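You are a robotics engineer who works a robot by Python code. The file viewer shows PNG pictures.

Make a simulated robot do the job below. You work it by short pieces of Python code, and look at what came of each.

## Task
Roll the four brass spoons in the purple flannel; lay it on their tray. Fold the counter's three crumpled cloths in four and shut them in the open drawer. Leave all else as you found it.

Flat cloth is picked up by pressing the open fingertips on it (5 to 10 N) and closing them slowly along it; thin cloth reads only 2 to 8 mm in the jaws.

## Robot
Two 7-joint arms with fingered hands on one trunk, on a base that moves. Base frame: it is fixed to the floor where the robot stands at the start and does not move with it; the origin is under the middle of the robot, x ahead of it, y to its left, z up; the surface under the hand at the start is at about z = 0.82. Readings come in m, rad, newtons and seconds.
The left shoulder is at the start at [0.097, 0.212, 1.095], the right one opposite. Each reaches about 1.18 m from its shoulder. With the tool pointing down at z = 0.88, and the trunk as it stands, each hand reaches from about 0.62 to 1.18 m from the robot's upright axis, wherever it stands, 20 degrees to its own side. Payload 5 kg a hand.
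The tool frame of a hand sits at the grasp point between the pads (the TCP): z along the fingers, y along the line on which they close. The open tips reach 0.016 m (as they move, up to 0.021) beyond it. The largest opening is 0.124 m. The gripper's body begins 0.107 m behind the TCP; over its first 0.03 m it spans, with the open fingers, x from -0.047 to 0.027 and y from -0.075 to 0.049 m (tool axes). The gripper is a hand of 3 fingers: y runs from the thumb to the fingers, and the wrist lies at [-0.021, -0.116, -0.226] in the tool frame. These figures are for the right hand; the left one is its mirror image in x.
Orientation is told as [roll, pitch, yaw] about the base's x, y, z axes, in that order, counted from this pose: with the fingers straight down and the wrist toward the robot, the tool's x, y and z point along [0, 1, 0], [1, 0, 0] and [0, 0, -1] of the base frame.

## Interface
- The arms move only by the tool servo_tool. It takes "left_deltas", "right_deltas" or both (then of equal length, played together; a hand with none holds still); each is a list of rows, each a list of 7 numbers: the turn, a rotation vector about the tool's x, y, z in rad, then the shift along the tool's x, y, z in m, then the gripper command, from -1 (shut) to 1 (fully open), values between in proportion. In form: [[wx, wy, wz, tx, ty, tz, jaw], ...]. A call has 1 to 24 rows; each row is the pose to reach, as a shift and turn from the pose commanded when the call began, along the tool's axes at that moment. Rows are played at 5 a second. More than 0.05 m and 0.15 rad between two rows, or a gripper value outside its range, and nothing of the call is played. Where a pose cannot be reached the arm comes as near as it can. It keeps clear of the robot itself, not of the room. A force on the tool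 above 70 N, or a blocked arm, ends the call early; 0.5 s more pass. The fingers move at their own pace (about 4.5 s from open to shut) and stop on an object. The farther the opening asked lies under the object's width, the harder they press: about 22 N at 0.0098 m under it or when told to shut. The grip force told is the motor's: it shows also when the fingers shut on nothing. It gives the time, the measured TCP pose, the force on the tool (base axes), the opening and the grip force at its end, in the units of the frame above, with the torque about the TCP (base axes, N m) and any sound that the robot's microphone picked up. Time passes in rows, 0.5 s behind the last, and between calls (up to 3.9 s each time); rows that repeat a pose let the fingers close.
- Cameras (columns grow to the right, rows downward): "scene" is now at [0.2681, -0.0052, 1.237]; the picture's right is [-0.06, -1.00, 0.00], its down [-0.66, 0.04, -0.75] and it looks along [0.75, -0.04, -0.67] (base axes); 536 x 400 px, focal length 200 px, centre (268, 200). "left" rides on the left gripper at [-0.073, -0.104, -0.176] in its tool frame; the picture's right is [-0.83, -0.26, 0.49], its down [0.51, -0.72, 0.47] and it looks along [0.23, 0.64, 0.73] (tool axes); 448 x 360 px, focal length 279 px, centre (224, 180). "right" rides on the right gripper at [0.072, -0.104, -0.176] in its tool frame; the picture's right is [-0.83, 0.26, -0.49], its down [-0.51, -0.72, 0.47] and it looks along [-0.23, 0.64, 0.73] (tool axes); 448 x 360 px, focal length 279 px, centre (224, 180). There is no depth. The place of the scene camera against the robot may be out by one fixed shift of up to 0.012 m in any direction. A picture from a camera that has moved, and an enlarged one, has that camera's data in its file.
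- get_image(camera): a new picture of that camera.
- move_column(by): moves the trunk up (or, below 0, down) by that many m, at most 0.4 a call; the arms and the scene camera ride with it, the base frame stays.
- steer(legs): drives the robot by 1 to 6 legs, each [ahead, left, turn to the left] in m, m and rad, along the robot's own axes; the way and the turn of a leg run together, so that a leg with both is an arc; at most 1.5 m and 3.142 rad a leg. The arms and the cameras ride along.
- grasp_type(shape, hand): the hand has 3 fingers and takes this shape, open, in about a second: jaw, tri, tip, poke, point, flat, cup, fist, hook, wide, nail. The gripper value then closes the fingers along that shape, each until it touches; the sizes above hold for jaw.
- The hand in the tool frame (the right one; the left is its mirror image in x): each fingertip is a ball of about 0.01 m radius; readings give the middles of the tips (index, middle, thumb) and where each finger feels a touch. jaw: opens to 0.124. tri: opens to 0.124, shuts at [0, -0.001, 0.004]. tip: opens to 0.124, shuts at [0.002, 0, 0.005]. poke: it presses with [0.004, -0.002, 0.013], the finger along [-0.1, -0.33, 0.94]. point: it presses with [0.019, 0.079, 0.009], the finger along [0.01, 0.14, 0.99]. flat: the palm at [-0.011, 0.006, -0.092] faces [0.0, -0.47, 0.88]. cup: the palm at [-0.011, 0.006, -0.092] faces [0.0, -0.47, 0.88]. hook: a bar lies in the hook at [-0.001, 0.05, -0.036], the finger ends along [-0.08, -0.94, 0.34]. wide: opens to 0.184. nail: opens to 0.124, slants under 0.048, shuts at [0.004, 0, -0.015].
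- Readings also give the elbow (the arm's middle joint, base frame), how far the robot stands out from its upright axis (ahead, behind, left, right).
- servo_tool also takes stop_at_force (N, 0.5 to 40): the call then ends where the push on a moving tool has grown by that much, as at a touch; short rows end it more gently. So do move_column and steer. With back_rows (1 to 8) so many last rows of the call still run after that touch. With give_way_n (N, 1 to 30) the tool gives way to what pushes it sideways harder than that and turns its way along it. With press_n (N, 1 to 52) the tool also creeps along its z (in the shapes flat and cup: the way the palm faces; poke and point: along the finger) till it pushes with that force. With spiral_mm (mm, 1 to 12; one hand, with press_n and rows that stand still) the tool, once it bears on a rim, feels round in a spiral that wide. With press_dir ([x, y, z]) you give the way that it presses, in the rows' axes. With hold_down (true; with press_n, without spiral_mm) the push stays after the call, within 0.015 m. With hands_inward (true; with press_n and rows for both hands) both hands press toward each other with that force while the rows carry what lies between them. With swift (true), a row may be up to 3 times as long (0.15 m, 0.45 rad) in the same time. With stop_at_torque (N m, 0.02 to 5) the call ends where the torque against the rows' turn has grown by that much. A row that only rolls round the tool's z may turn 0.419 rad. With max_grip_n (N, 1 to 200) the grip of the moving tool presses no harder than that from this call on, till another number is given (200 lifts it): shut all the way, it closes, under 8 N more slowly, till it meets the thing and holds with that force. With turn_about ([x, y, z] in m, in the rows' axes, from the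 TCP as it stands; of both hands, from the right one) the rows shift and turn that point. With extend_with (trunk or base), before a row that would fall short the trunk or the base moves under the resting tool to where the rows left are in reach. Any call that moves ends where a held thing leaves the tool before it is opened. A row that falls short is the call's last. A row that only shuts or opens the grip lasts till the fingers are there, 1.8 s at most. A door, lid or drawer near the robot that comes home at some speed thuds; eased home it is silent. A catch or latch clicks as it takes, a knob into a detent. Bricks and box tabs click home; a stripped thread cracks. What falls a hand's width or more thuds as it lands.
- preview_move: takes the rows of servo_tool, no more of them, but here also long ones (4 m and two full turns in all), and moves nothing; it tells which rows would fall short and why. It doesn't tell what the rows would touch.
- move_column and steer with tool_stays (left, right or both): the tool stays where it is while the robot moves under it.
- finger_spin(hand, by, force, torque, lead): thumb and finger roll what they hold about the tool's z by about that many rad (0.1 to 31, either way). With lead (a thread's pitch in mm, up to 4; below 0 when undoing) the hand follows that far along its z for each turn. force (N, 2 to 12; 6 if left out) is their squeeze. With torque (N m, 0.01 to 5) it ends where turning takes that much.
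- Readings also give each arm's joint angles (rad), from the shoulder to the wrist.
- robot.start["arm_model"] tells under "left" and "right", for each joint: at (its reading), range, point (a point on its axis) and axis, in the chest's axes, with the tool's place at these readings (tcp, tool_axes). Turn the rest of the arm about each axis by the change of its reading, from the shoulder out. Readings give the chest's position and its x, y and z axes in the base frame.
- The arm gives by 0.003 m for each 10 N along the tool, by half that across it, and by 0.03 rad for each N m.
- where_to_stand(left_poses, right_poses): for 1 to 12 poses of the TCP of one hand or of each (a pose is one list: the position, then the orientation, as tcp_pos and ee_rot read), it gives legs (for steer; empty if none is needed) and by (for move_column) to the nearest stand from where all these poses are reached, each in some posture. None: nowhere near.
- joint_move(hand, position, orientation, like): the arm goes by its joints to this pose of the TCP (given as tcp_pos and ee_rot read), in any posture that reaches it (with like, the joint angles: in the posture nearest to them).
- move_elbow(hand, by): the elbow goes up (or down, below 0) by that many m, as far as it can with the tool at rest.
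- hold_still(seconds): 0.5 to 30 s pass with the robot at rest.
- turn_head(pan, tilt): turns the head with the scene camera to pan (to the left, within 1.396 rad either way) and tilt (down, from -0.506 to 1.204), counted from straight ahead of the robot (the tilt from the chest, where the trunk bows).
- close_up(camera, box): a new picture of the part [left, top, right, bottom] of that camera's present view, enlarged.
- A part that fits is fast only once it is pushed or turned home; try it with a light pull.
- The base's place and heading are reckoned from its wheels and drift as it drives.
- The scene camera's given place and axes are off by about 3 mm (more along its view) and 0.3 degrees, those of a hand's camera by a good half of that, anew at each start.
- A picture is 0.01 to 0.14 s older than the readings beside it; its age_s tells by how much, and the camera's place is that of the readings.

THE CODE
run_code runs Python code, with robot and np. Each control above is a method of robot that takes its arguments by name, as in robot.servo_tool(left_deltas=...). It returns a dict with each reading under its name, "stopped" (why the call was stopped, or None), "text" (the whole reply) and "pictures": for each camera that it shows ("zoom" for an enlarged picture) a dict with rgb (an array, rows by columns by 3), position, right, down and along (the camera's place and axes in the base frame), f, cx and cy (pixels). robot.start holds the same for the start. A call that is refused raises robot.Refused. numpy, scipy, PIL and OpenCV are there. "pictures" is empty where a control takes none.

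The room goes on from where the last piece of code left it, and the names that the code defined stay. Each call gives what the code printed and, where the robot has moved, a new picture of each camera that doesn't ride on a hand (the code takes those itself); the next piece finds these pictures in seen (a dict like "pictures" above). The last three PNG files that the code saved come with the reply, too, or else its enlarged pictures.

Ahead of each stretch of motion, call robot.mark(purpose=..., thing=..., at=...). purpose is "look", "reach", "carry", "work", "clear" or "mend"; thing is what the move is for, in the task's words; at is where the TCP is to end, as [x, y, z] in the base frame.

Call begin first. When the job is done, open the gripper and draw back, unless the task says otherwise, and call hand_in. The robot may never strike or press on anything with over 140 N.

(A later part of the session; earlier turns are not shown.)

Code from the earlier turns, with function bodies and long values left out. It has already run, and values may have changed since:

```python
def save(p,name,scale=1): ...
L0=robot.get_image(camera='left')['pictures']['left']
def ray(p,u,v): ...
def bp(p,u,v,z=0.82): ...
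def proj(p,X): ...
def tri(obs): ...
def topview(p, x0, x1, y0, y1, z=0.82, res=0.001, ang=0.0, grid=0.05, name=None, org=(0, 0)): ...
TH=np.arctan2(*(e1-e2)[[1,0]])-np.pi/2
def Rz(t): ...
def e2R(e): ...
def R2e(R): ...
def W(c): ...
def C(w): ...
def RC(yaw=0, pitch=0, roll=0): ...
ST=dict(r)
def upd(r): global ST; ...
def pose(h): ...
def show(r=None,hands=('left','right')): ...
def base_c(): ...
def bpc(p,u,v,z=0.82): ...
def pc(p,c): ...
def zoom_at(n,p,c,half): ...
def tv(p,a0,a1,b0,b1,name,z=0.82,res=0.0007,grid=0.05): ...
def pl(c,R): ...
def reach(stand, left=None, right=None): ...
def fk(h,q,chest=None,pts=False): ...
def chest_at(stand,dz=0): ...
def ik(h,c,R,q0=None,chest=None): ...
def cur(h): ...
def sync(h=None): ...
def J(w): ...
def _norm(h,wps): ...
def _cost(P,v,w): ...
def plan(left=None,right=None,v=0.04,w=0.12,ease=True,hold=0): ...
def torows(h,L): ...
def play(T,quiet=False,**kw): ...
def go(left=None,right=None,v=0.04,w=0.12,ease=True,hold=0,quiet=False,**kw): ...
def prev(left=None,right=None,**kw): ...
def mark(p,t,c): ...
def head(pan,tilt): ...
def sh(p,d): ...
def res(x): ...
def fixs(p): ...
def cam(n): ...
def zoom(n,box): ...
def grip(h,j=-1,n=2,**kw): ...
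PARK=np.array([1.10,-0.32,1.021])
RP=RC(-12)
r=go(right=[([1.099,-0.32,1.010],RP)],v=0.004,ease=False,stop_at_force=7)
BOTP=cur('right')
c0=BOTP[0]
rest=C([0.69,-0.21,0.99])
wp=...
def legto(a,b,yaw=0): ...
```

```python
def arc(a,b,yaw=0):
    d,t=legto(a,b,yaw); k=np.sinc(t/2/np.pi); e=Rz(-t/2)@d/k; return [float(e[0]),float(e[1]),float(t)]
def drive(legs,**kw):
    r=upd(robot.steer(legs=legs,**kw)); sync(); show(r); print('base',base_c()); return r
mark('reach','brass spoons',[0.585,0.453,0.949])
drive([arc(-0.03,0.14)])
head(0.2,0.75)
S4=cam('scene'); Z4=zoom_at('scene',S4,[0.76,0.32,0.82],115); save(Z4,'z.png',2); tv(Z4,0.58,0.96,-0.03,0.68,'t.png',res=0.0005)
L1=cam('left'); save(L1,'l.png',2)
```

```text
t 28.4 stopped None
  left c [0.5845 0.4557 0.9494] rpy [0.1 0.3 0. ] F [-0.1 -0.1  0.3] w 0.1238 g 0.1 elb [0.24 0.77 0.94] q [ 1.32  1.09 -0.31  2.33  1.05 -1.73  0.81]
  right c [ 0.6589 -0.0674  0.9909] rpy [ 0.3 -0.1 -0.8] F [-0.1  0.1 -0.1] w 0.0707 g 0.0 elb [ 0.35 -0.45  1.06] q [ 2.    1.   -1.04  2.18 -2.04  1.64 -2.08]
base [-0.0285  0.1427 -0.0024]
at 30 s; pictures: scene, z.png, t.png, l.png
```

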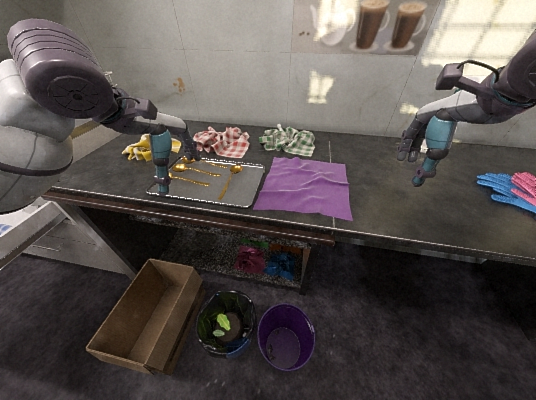

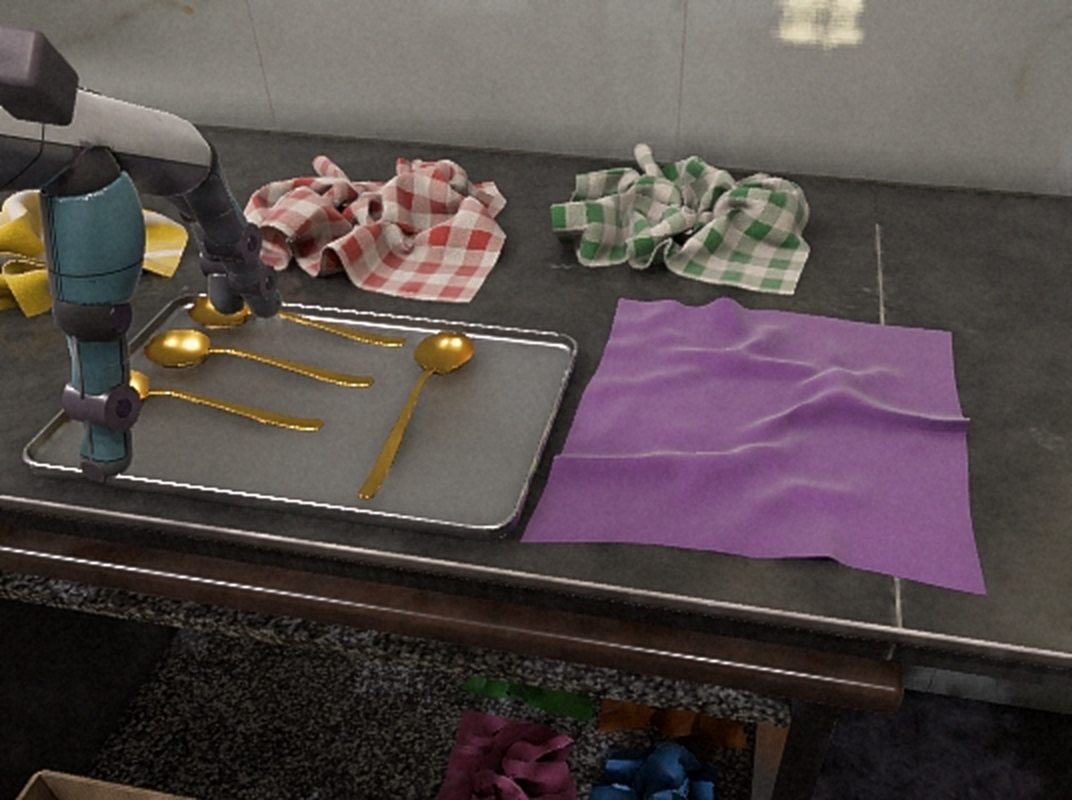

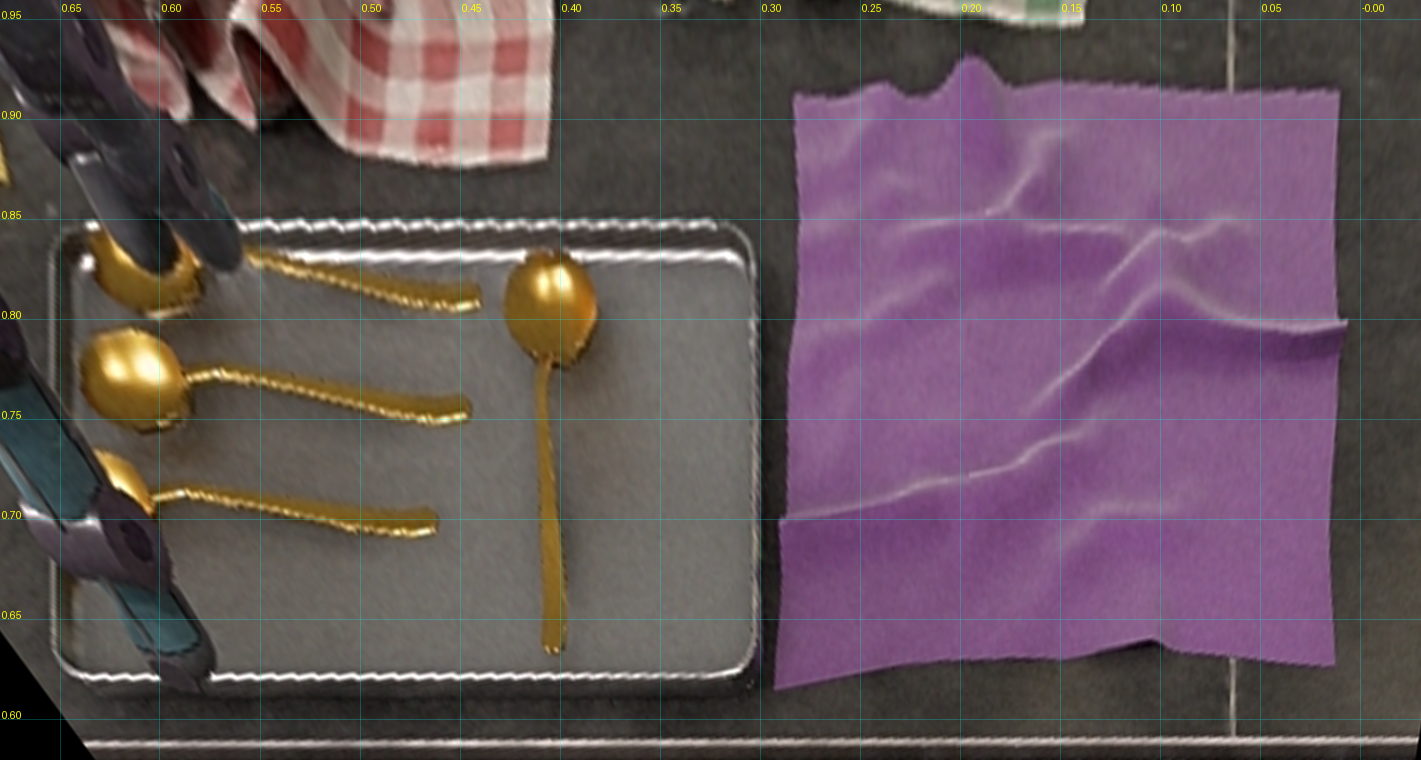

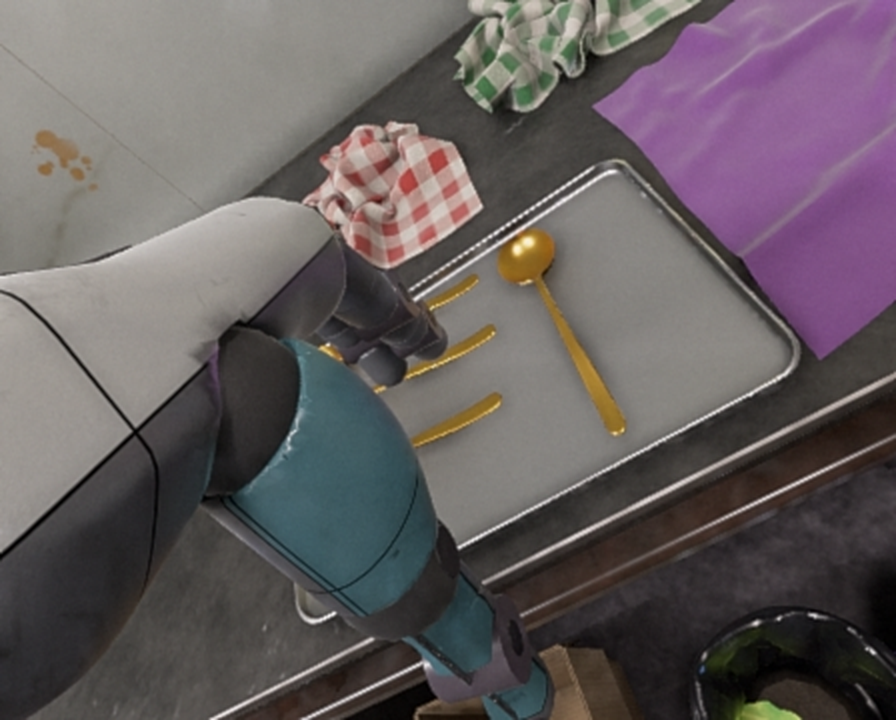

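```python
Z5=zoom_at('scene',S4,[0.74,0.5,0.82],45); save(Z5,'z.png',2)
ZL=zoom('left',[190,100,340,230]); save(ZL,'zl.png',2)
R2=cam('right'); save(R2,'r.png',2)
```

```text
at 30 s; pictures: z.png, zl.png, r.png
```

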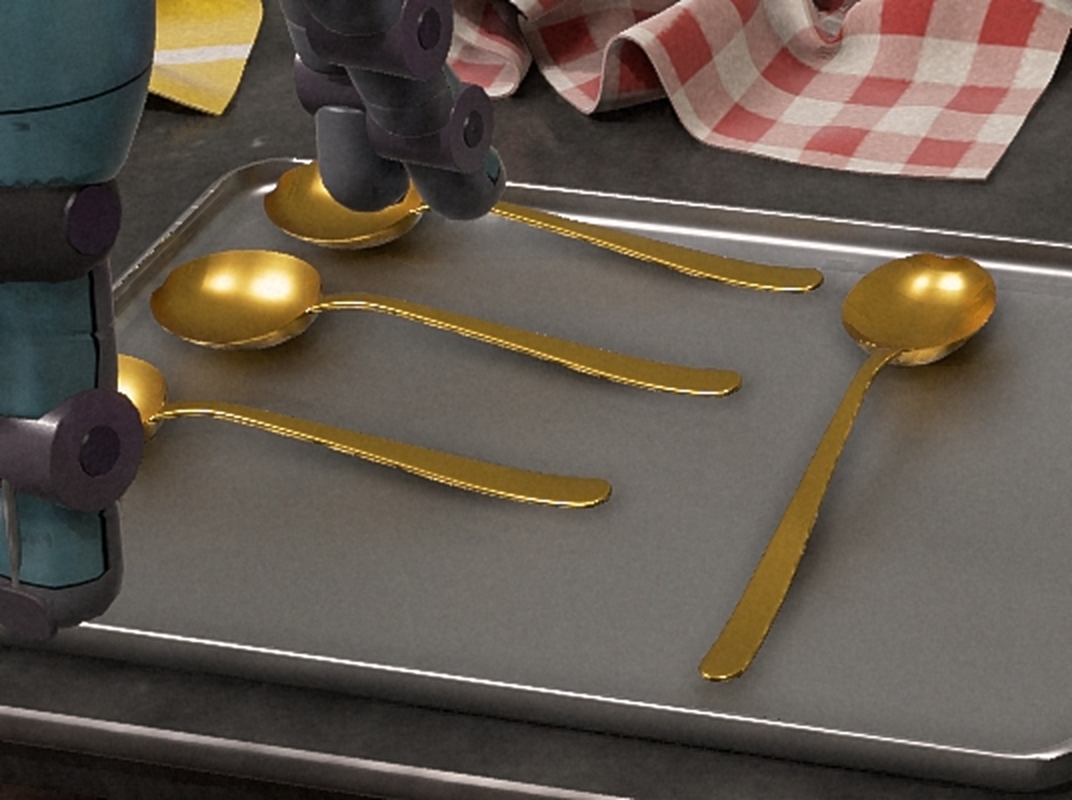

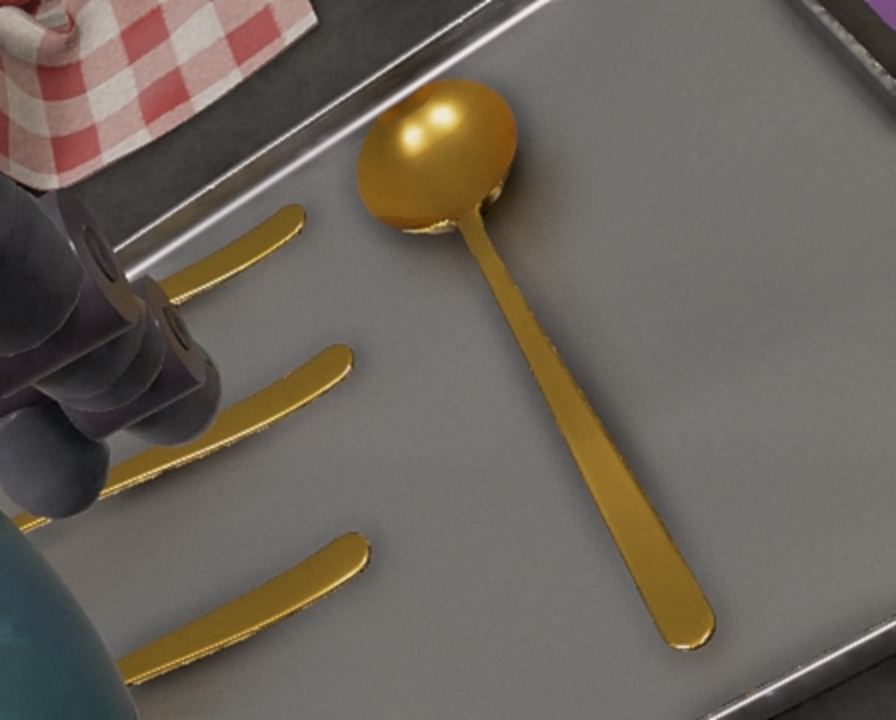

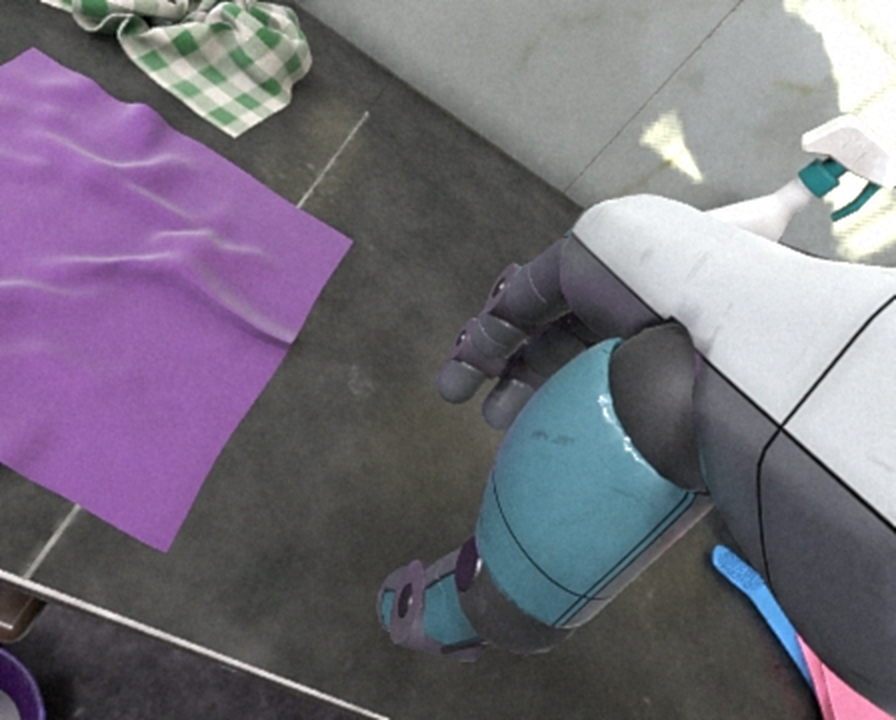

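```python
def T2(*o):
    X,e=tri([(p,u/2,v/2) for p,u,v in o]); return C(X),e
for n,o in dict(s4end=[(Z5,720,680),(ZL,692,650)],s4neck=[(Z5,886,351),(ZL,467,213)],s1end=[(Z5,610,490),(ZL,368,545)],s2end=[(Z5,741,381),(ZL,351,355)],s3end=[(Z5,822,277),(ZL,303,213)],
  red=[(Z5,989,179),(ZL,318,21)],flNL=[(Z4,522,541),(L1,820,358)],flFL=[(Z4,619,298),(L1,593,106),(R2,35,47)],flNR=[(Z4,985,594),(R2,166,552)],flFR=[(Z4,951,332),(R2,353,241)]).items():
    print(n,*T2(*o))
for n,(u,v) in dict(s1neck=(160,415),s1arch=(200,407),s2neck=(318,306),s2arch=(357,303),s3neck=(415,210),s2tip=(150,297),s3tip=(264,200),s4tip=(940,256)).items():
    print(n,[np.round(bpc(Z5,u/2,v/2,z),4) for z in (0.83,0.835,0.84)])
```

```text
s4end [0.6266 0.3979 0.8281] [array([-0. ,  0.1]), array([-0. , -0.1])]
s4neck [0.7464 0.3923 0.8464] [array([ 0.1, -0.1]), array([-0. ,  0.1])]
s1end [0.6826 0.4495 0.8372] [array([ 0.1, -0. ]), array([-0.,  0.])]
s2end [0.7372 0.4344 0.8358] [array([-1. ,  1.1]), array([ 0.1, -1.8])]
s3end [0.791  0.4298 0.8358] [array([-1.5,  2.1]), array([-0.2, -2.8])]
red [0.8696 0.4021 0.826 ] [array([-1. ,  2.3]), array([-0.6, -2.6])]
flNL [0.614  0.2911 0.8229] [array([ 0.3, -0.2]), array([-0.1,  0.4])]
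flFL [0.9148 0.282  0.8182] [array([1.2, 0.5]), array([-2.1, -1.4]), array([-1.4,  1.9])]
flNR [0.638  0.0101 0.8098] [array([-0.4, -0.2]), array([0.3, 0.4])]
flFR [0.9252 0.0098 0.8149] [array([-0.7, -0.8]), array([0.3, 1. ])]
s1neck [array([0.6976, 0.5936, 0.83  ]), array([0.6918, 0.5884, 0.835 ]), array([0.686 , 0.5832, 0.84  ])]
s1arch [array([0.7033, 0.5845, 0.83  ]), array([0.6974, 0.5794, 0.835 ]), array([0.6916, 0.5743, 0.84  ])]
s2neck [array([0.7567, 0.5766, 0.83  ]), array([0.7502, 0.5716, 0.835 ]), array([0.7436, 0.5666, 0.84  ])]
s2arch [array([0.7605, 0.5659, 0.83  ]), array([0.7539, 0.561 , 0.835 ]), array([0.7473, 0.5561, 0.84  ])]
s3neck [array([0.8122, 0.5729, 0.83  ]), array([0.805, 0.568, 0.835]), array([0.7978, 0.563 , 0.84  ])]
s2tip [array([0.7511, 0.6287, 0.83  ]), array([0.7446, 0.623 , 0.835 ]), array([0.7382, 0.6174, 0.84  ])]
s3tip [array([0.8082, 0.6229, 0.83  ]), array([0.8011, 0.6173, 0.835 ]), array([0.7939, 0.6117, 0.84  ])]
s4tip [array([0.8198, 0.4017, 0.83  ]), array([0.8125, 0.3988, 0.835 ]), array([0.8051, 0.396 , 0.84  ])]
at 30 s; pictures: none, as the robot has not moved
```

```python
print(bpc(ZL,368/2,545/2,0.828),bpc(Z5,610/2,490/2,0.828),bpc(ZL,351/2,355/2,0.828),bpc(Z5,741/2,381/2,0.828),bpc(ZL,303/2,213/2,0.828),bpc(Z5,822/2,277/2,0.828))
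mark('reach','brass spoon 1',[0.692,0.553,0.842])
RD=RC(0)
go(left=[([0.67,0.535,0.91],RD,J(0.036)),([0.692,0.553,0.872],RD,J(0.036))],v=0.016)
print(ST['left_fingertips'])
L2=cam('left'); save(L2,'l.png',2); 
tv(L2,0.6,0.88,0.36,0.68,'t.png',z=0.835,res=0.0004,grid=0.02)
Z6=zoom_at('scene',cam('scene'),[0.72,0.53,0.84],45); save(Z6,'z.png',2)
```

```text
[0.6891 0.4516 0.828 ] [0.6931 0.4561 0.828 ] [0.7431 0.4362 0.828 ] [0.7482 0.4393 0.828 ] [0.7973 0.4316 0.828 ] [0.8043 0.4348 0.828 ]
t 32.4 stopped None
  left c [0.6929 0.5534 0.8719] rpy [ 0.1  0.1 -0.1] F [ 0.2 -0.3  0.3] w 0.0354 g 0.1 elb [0.22 0.77 0.92] q [ 1.2   1.09 -0.32  2.01  0.96 -1.46  0.53]
  > left joints allow a turn about the tool's z of: [3.491, -2.269]
[[-0.0078, 0.0263, 0.0048], [0.0146, 0.0275, 0.0051], [-0.0003, -0.0285, 0.0029]]
at 32 s; pictures: scene, l.png, t.png, z.png
```

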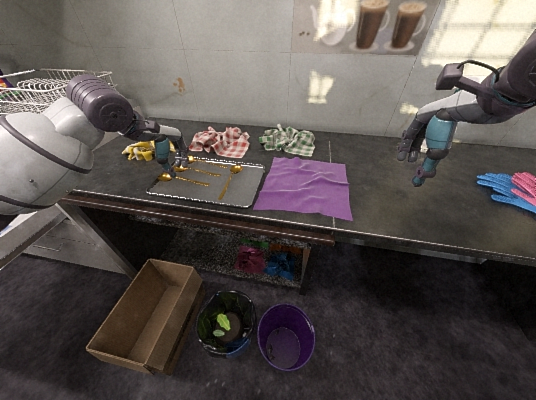

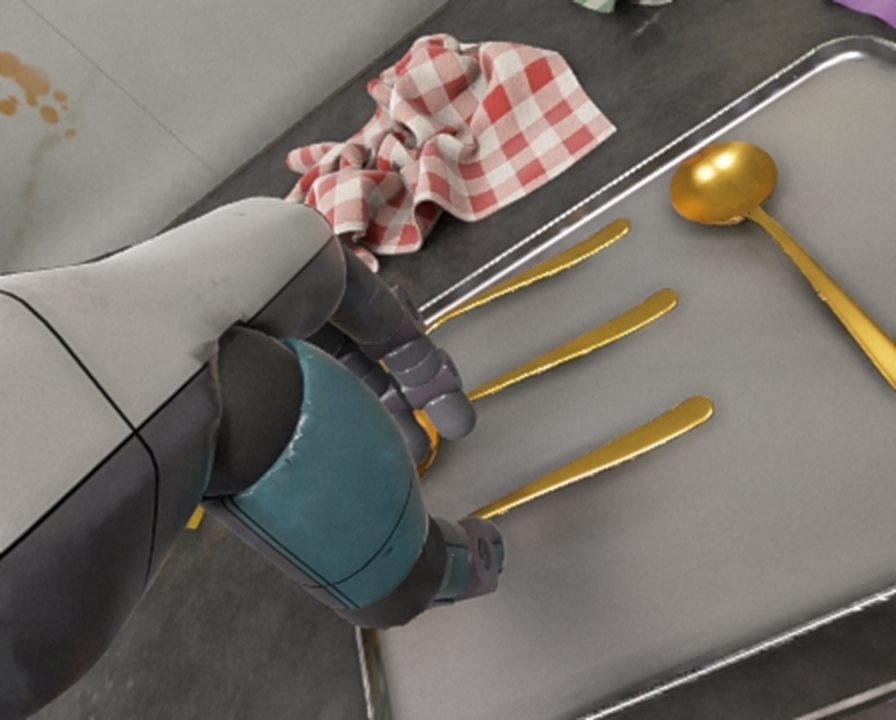

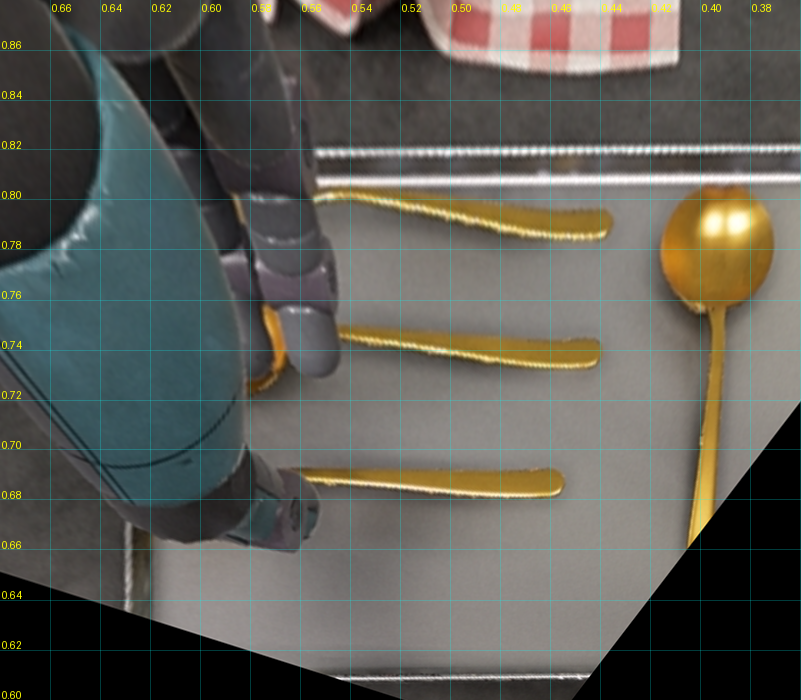

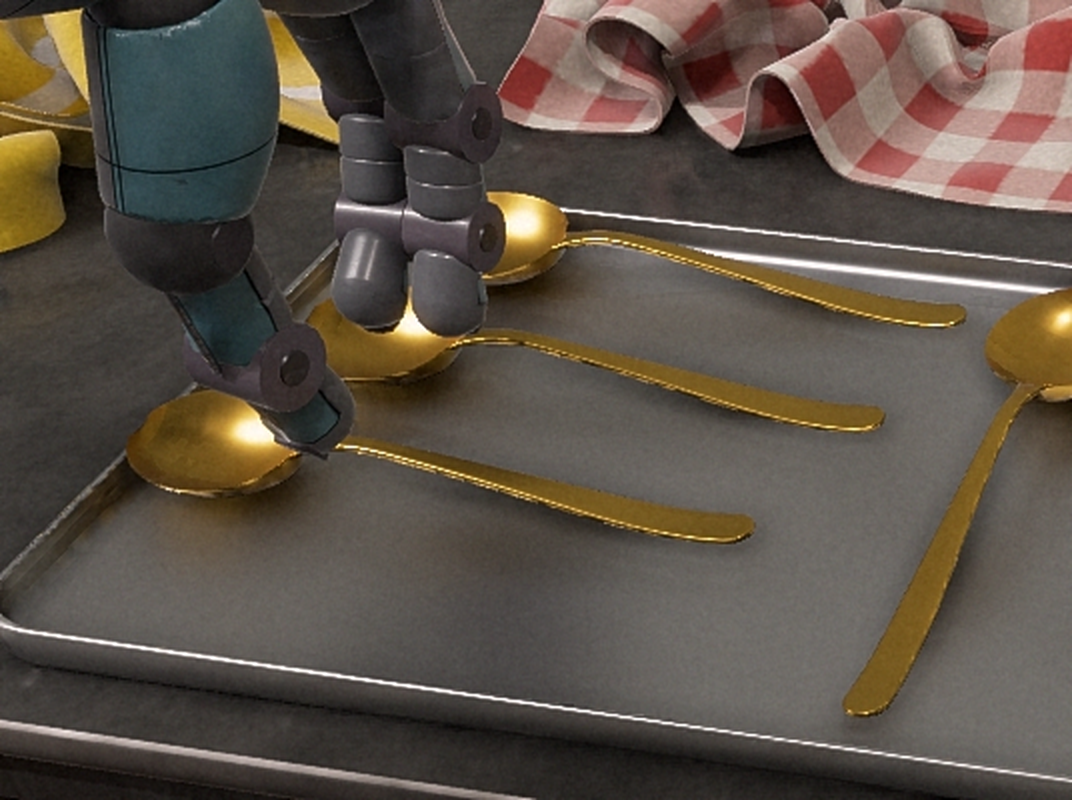

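```python
print(T2((L2,713,406),(ZL,368,545),(L0,587,244)))
print(T2((L2,677,296),(ZL,351,355),(L0,599,184)))
print(T2((L2,630,224),(ZL,303,213),(L0,596,135)))
print(T2((L2,752,210),(ZL,467,213),(L0,653,140)))
print(T2((L2,616,128),(ZL,318,21),(L0,619,68)))
print('arch',T2((Z6,500,333),(L0,462,222)),T2((Z6,598,237),(L0,470,174)))
print('neck',T2((Z6,455,341),(L0,444,232)),T2((Z6,562,241),(L0,449,185)))
pL,RL=pose('left')
for t in ST['left_fingertips']: print(proj(Z6,pL+RL@np.array(t))*2, proj(L2,pL+RL@np.array(t))*2)
```

```text
(array([0.6916, 0.4531, 0.8228]), [array([-0.2, -0.8]), array([0.2, 1.9]), array([ 0.1, -0.2])])
(array([0.7474, 0.4374, 0.8218]), [array([-0.3, -0.3]), array([0.5, 1.5]), array([ 0.1, -0.4])])
(array([0.8022, 0.4327, 0.822 ]), [array([-0.3, -0.7]), array([0.6, 1.8]), array([ 0.1, -0.2])])
(array([0.7584, 0.3929, 0.8329]), [array([-0.3,  0.6]), array([0.2, 1.2]), array([ 0.3, -0.9])])
(array([0.8762, 0.4035, 0.8194]), [array([0.1, 0.1]), array([-1.,  0.]), array([ 0.3, -0. ])])
arch (array([0.7145, 0.5319, 0.8657]), [array([-0.5,  1.7]), array([-0.1, -0.7])]) (array([0.758 , 0.5228, 0.8703]), [array([-0.4,  2.5]), array([-0.2, -0.9])])
neck (array([0.7244, 0.5541, 0.854 ]), [array([-0.2,  0.9]), array([-0. , -0.3])]) (array([0.7871, 0.5547, 0.8474]), [array([-0.5,  2.5]), array([-0.2, -0.9])])
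[459.8811 317.4118] [450.2409 418.5942]
[388.2875 306.8823] [406.1373 442.0291]
[326.9735 423.0877] [471.0242 549.227 ]
at 32 s; pictures: none, as the robot has not moved
```

```python
go(left=[([0.692,0.552,0.848],RD)],v=0.02,quiet=True)
r=go(left=[([0.692,0.552,0.828],RD)],v=0.003,ease=False,stop_at_force=2)
Z6=zoom_at('scene',cam('scene'),[0.72,0.53,0.84],45); save(Z6,'z.png',2); save(cam('left'),'l.png',2)
```

```text
t 35.1 stopped stopped in row 6 (left hand): the force on the tool changed by as much as was asked; the commanded pose now lies on the row's line, as far along as the tool got
  left c [0.6922 0.5515 0.8378] rpy [-0.3 -0.1 -0.1] F [ 0.1 -0.2  1. ] w 0.0354 g 0.2 elb [0.21 0.77 0.91] q [ 1.13  1.09 -0.32  2.01  0.93 -1.4   0.55]
  > left_touch: [-, [0.0196, 0.0405, 0.0065], -]
  > left joints allow a turn about the tool's z of: [3.491, -2.269]
  > stopped in row 6 (left hand): the force on the tool changed by as much as was asked; the commanded pose now lies on the row's line, as far along as the tool got
at 35 s; pictures: scene, z.png, l.png
```

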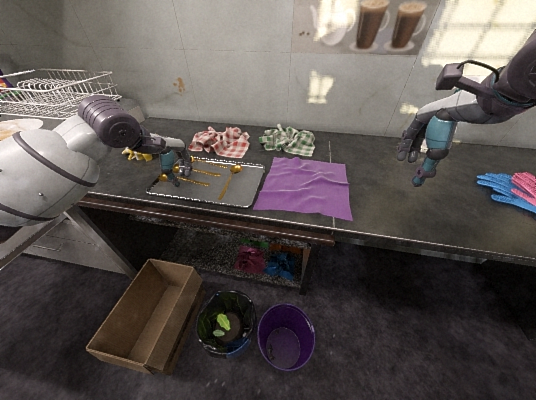

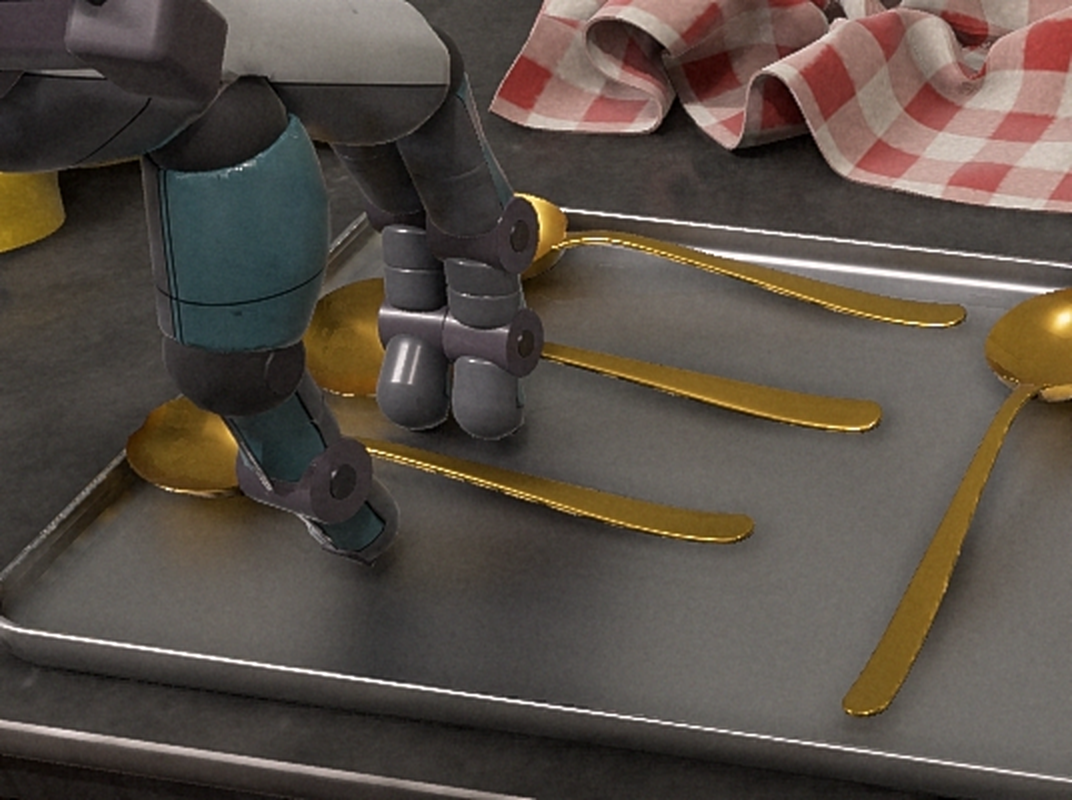

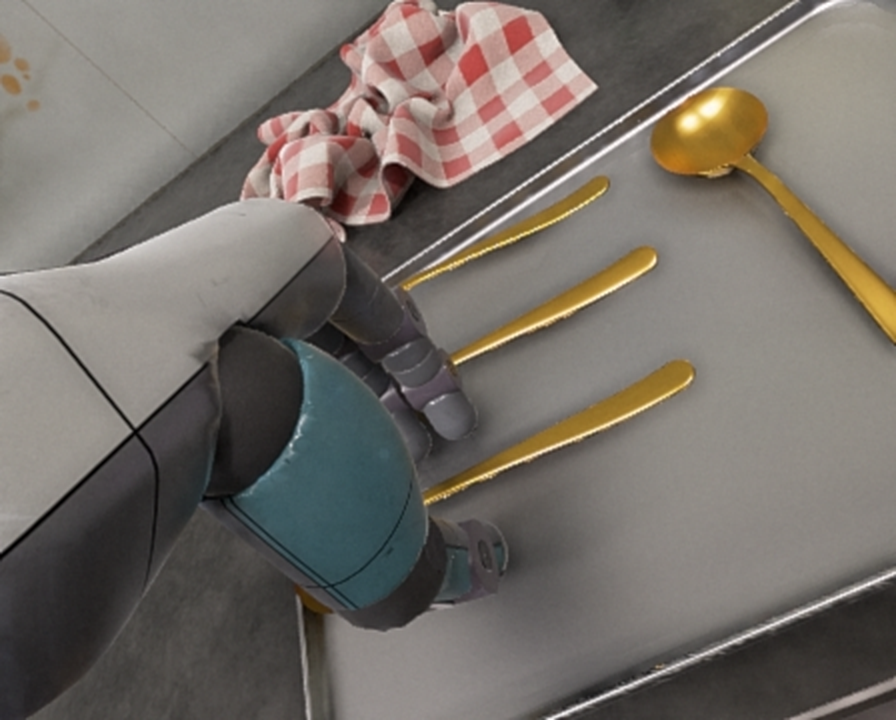

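```python
r=grip('left',-1,2,max_grip_n=10)
print(ST['left_fingertips'])
SP1=cur('left')
mark('carry','brass spoon 1',[0.715,0.157,0.84])
r=go(left=[(SP1[0]+[0,-0.002,0.04],)],v=0.012)
Z6=zoom_at('scene',cam('scene'),[0.72,0.53,0.85],45); save(Z6,'z.png',2); L3=cam('left'); save(L3,'l.png',2)
```

```text
t 37.2 stopped None
  left c [0.6912 0.5514 0.8371] rpy [-0.4  0.  -0. ] F [ 0.2 -0.2  0.2] w 0.001 g 4.1 elb [0.21 0.77 0.91] q [ 1.13  1.09 -0.32  2.01  0.93 -1.4   0.55]
  > left joints allow a turn about the tool's z of: [3.491, -2.269]
[[-0.0091, 0.0047, 0.0048], [0.0152, 0.0065, 0.0028], [-0.0002, -0.0077, 0.0024]]
t 38.6 stopped None
  left c [0.6918 0.5497 0.8773] rpy [-0.4  0.  -0. ] F [-0.  -0.2 -0.4] w 0.001 g 4.7 elb [0.23 0.77 0.92] q [ 1.21  1.08 -0.31  2.01  0.97 -1.47  0.54]
  > left joints allow a turn about the tool's z of: [3.491, -2.269]
at 39 s; pictures: scene, z.png, l.png
```

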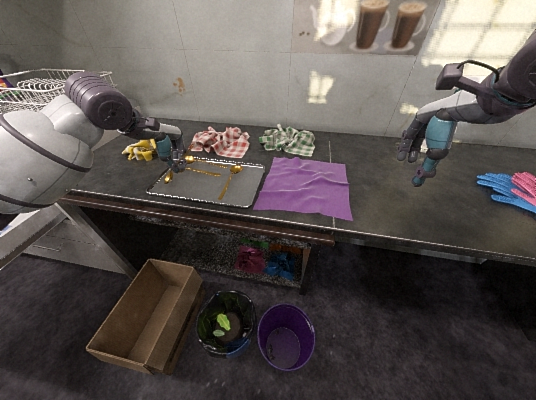

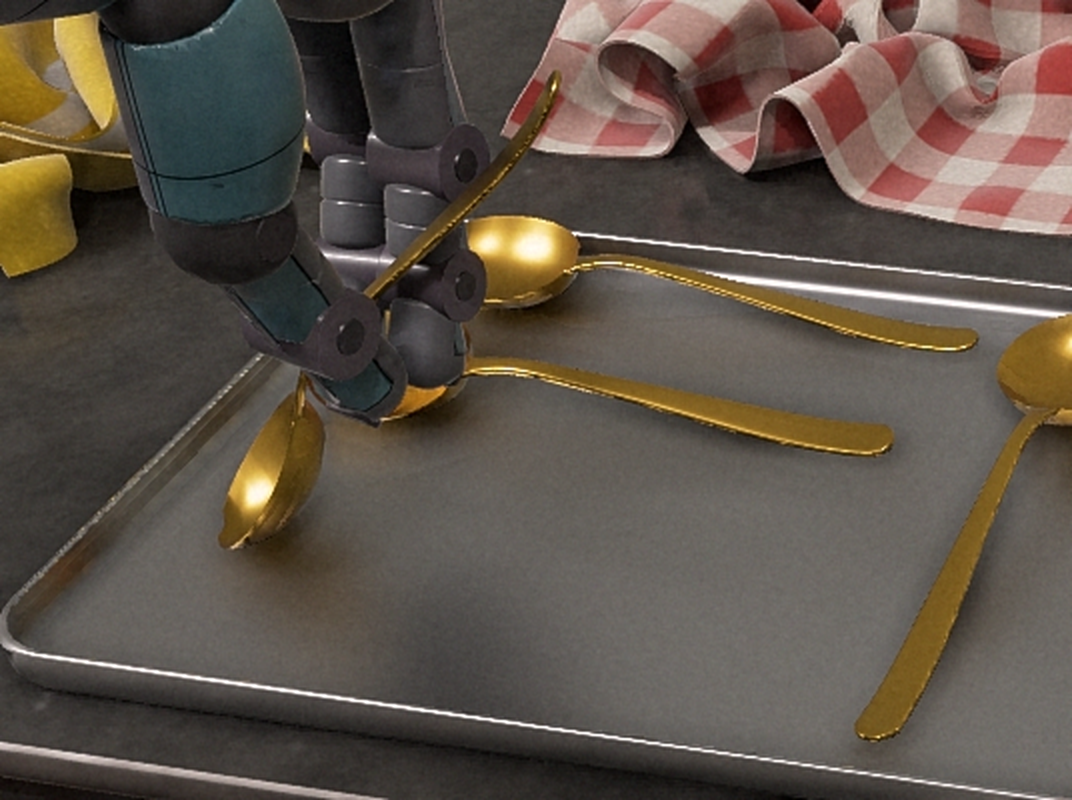

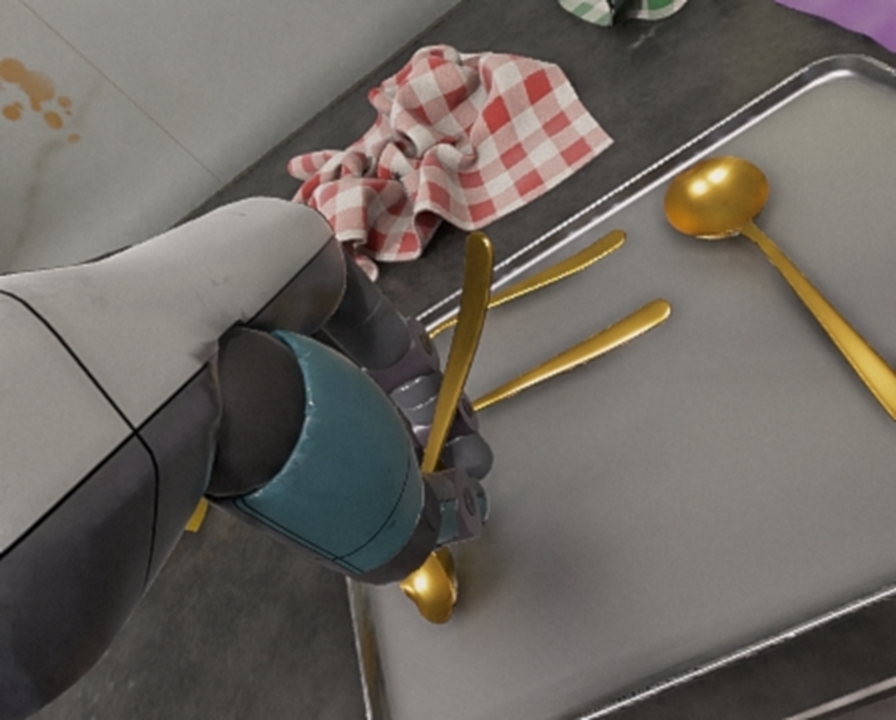

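```python
mark('mend','brass spoon 1',[0.692,0.548,0.838])
r=go(left=[([0.6915,0.546,0.839],RD)],v=0.008)
Z6=zoom_at('scene',cam('scene'),[0.72,0.53,0.84],45); save(Z6,'z0.png',2)
grip('left',J(0.026),2)
Z6=zoom_at('scene',cam('scene'),[0.72,0.53,0.84],45); save(Z6,'z.png',2); L3=cam('left'); save(L3,'l.png',2)
```

```text
t 40.3 stopped None
  left c [0.6916 0.5455 0.8388] rpy [ 0.3 -0.3 -0. ] F [ 0.2 -0.3 -0.2] w 0.001 g 4.5 elb [0.21 0.77 0.9 ] q [ 1.14  1.08 -0.33  2.02  0.92 -1.41  0.55]
  > left joints allow a turn about the tool's z of: [3.491, -2.269]
t 41.4 stopped None
  left c [0.6914 0.5462 0.8389] rpy [ 0.2 -0.3 -0. ] F [ 0.2 -0.3  0.1] w 0.0245 g 0.1 elb [0.21 0.77 0.9 ] q [ 1.14  1.08 -0.32  2.02  0.92 -1.41  0.55]
  > left joints allow a turn about the tool's z of: [3.491, -2.269]
at 41 s; pictures: scene, z0.png, z.png, l.png
```

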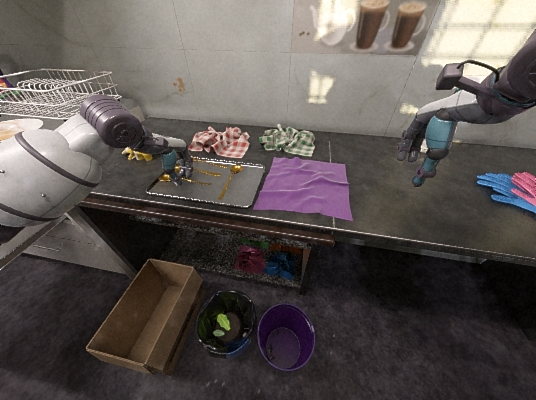

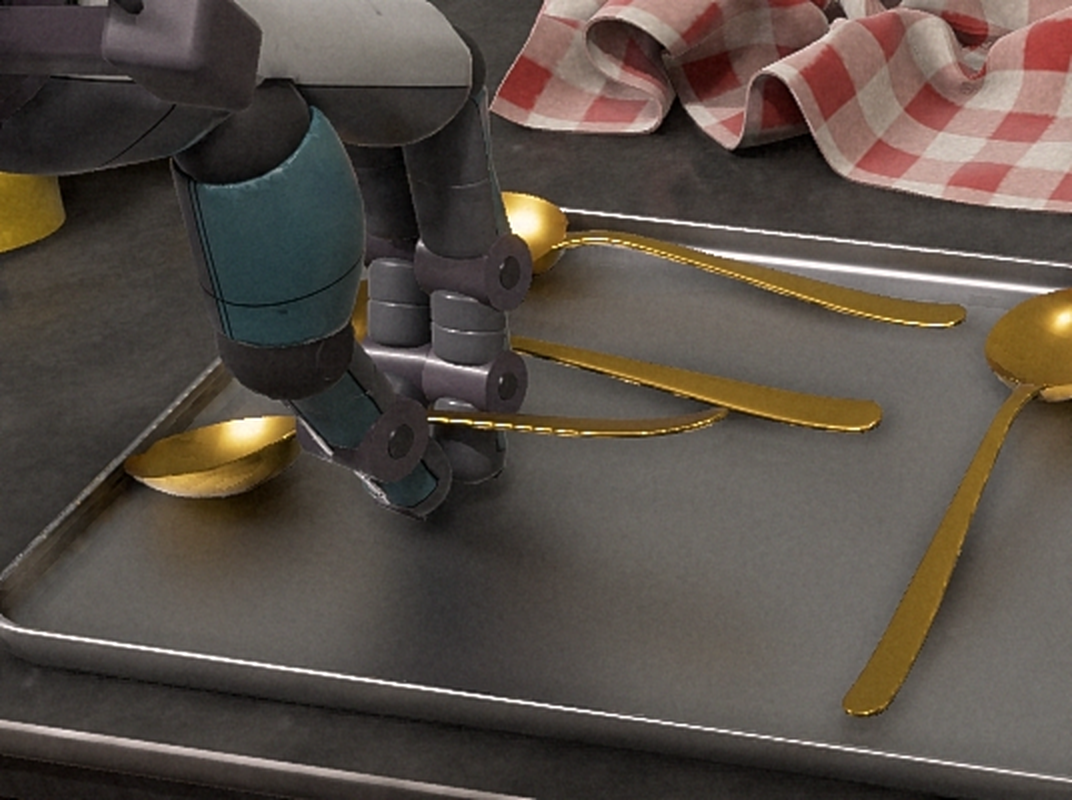

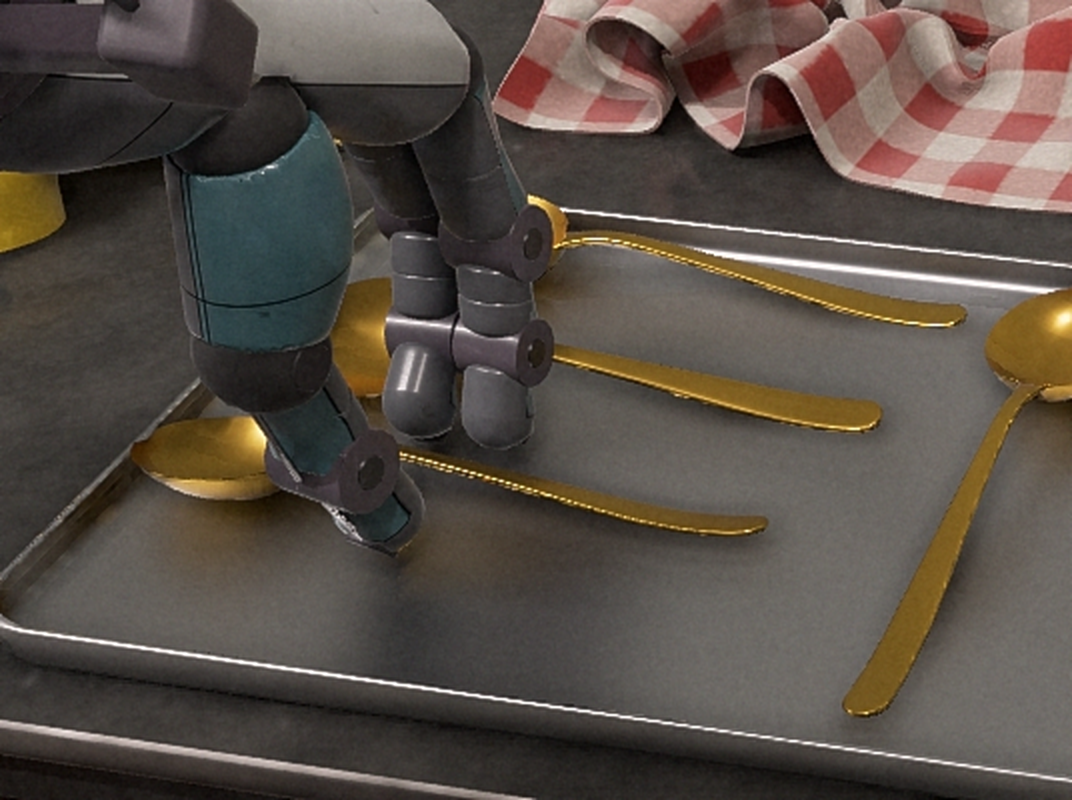

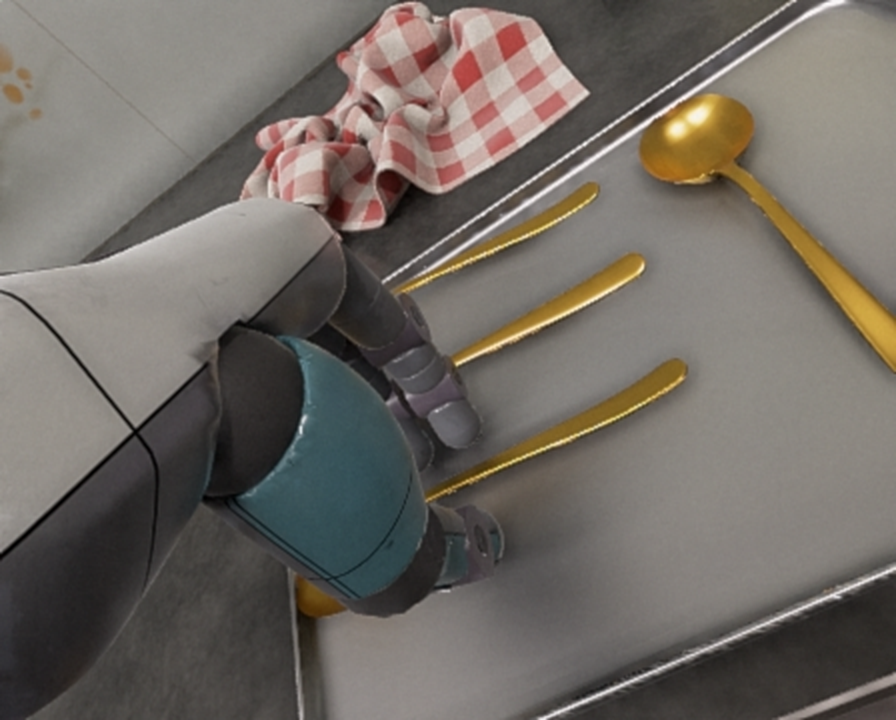

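```python
def centerline(p,thr=None):
    im=np.asarray(p['rgb']).astype(float); return (im[...,0]-im[...,2]>45)&(im[...,1]-im[...,2]>30)
m=centerline(Z5)
pts=[]
for v in range(178,338,8):
    us=np.where(m[v,340:470])[0]+340
    us=us[us>((886-(v*2-351)*0.505)/2-25)]; us=us[us<((886-(v*2-351)*0.505)/2+20)]
    if len(us): pts.append((us.mean()+0.5,v+0.5))
e=np.array([0.6266,0.3979+0.003]); n=np.array([0.758,0.3929+0.003]); nrm=np.array([-(n-e)[1],(n-e)[0],0])
o=C(Z5['position'])
for u,v in pts:
    d=C(ray(Z5,u,v)); t=(np.r_[e,0]-o)@nrm/(d@nrm); print(round(u,1),v,o+t*d)
print([bpc(L0,u/2,v/2,z) for u,v,z in[(687,288,0.824),(653,140,0.833),(670,215,0.83)]])
```

```text
448.5 178.5 [0.7615 0.3958 0.8333]
434.0 186.5 [0.7412 0.3965 0.8418]
429.0 194.5 [0.7335 0.3968 0.8417]
425.5 202.5 [0.7278 0.3971 0.8404]
421.5 210.5 [0.7214 0.3973 0.8394]
418.0 218.5 [0.7158 0.3975 0.8381]
414.5 226.5 [0.7102 0.3977 0.8367]
410.0 234.5 [0.7035 0.398  0.8363]
407.0 242.5 [0.6985 0.3982 0.8345]
403.5 250.5 [0.6931 0.3984 0.8332]
399.5 258.5 [0.6872 0.3986 0.8324]
396.0 266.5 [0.6818 0.3988 0.8311]
392.5 274.5 [0.6766 0.399  0.8299]
389.0 282.5 [0.6713 0.3992 0.8286]
385.5 290.5 [0.6661 0.3994 0.8274]
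382.0 298.5 [0.661  0.3996 0.8261]
378.0 306.5 [0.6554 0.3998 0.8253]
373.5 314.5 [0.6494 0.4    0.825 ]
368.5 322.5 [0.643  0.4003 0.825 ]
363.5 330.5 [0.6367 0.4005 0.8251]
[array([0.6284, 0.3977, 0.824 ]), array([0.7568, 0.3936, 0.833 ]), array([0.6848, 0.3959, 0.83  ])]
at 41 s; pictures: none, as the robot has not moved
```

```python
Z6=zoom_at('scene',cam('scene'),[0.70,0.55,0.84],30); save(Z6,'z.png',2); L3=zoom('left',[140,170,360,320]); save(L3,'l.png',2)
print(ST['left_fingertips'])
```

```text
[[-0.0089, 0.0233, 0.0053], [0.015, 0.0232, 0.0049], [0.0001, -0.0235, 0.0038]]
at 41 s; pictures: z.png, l.png
```

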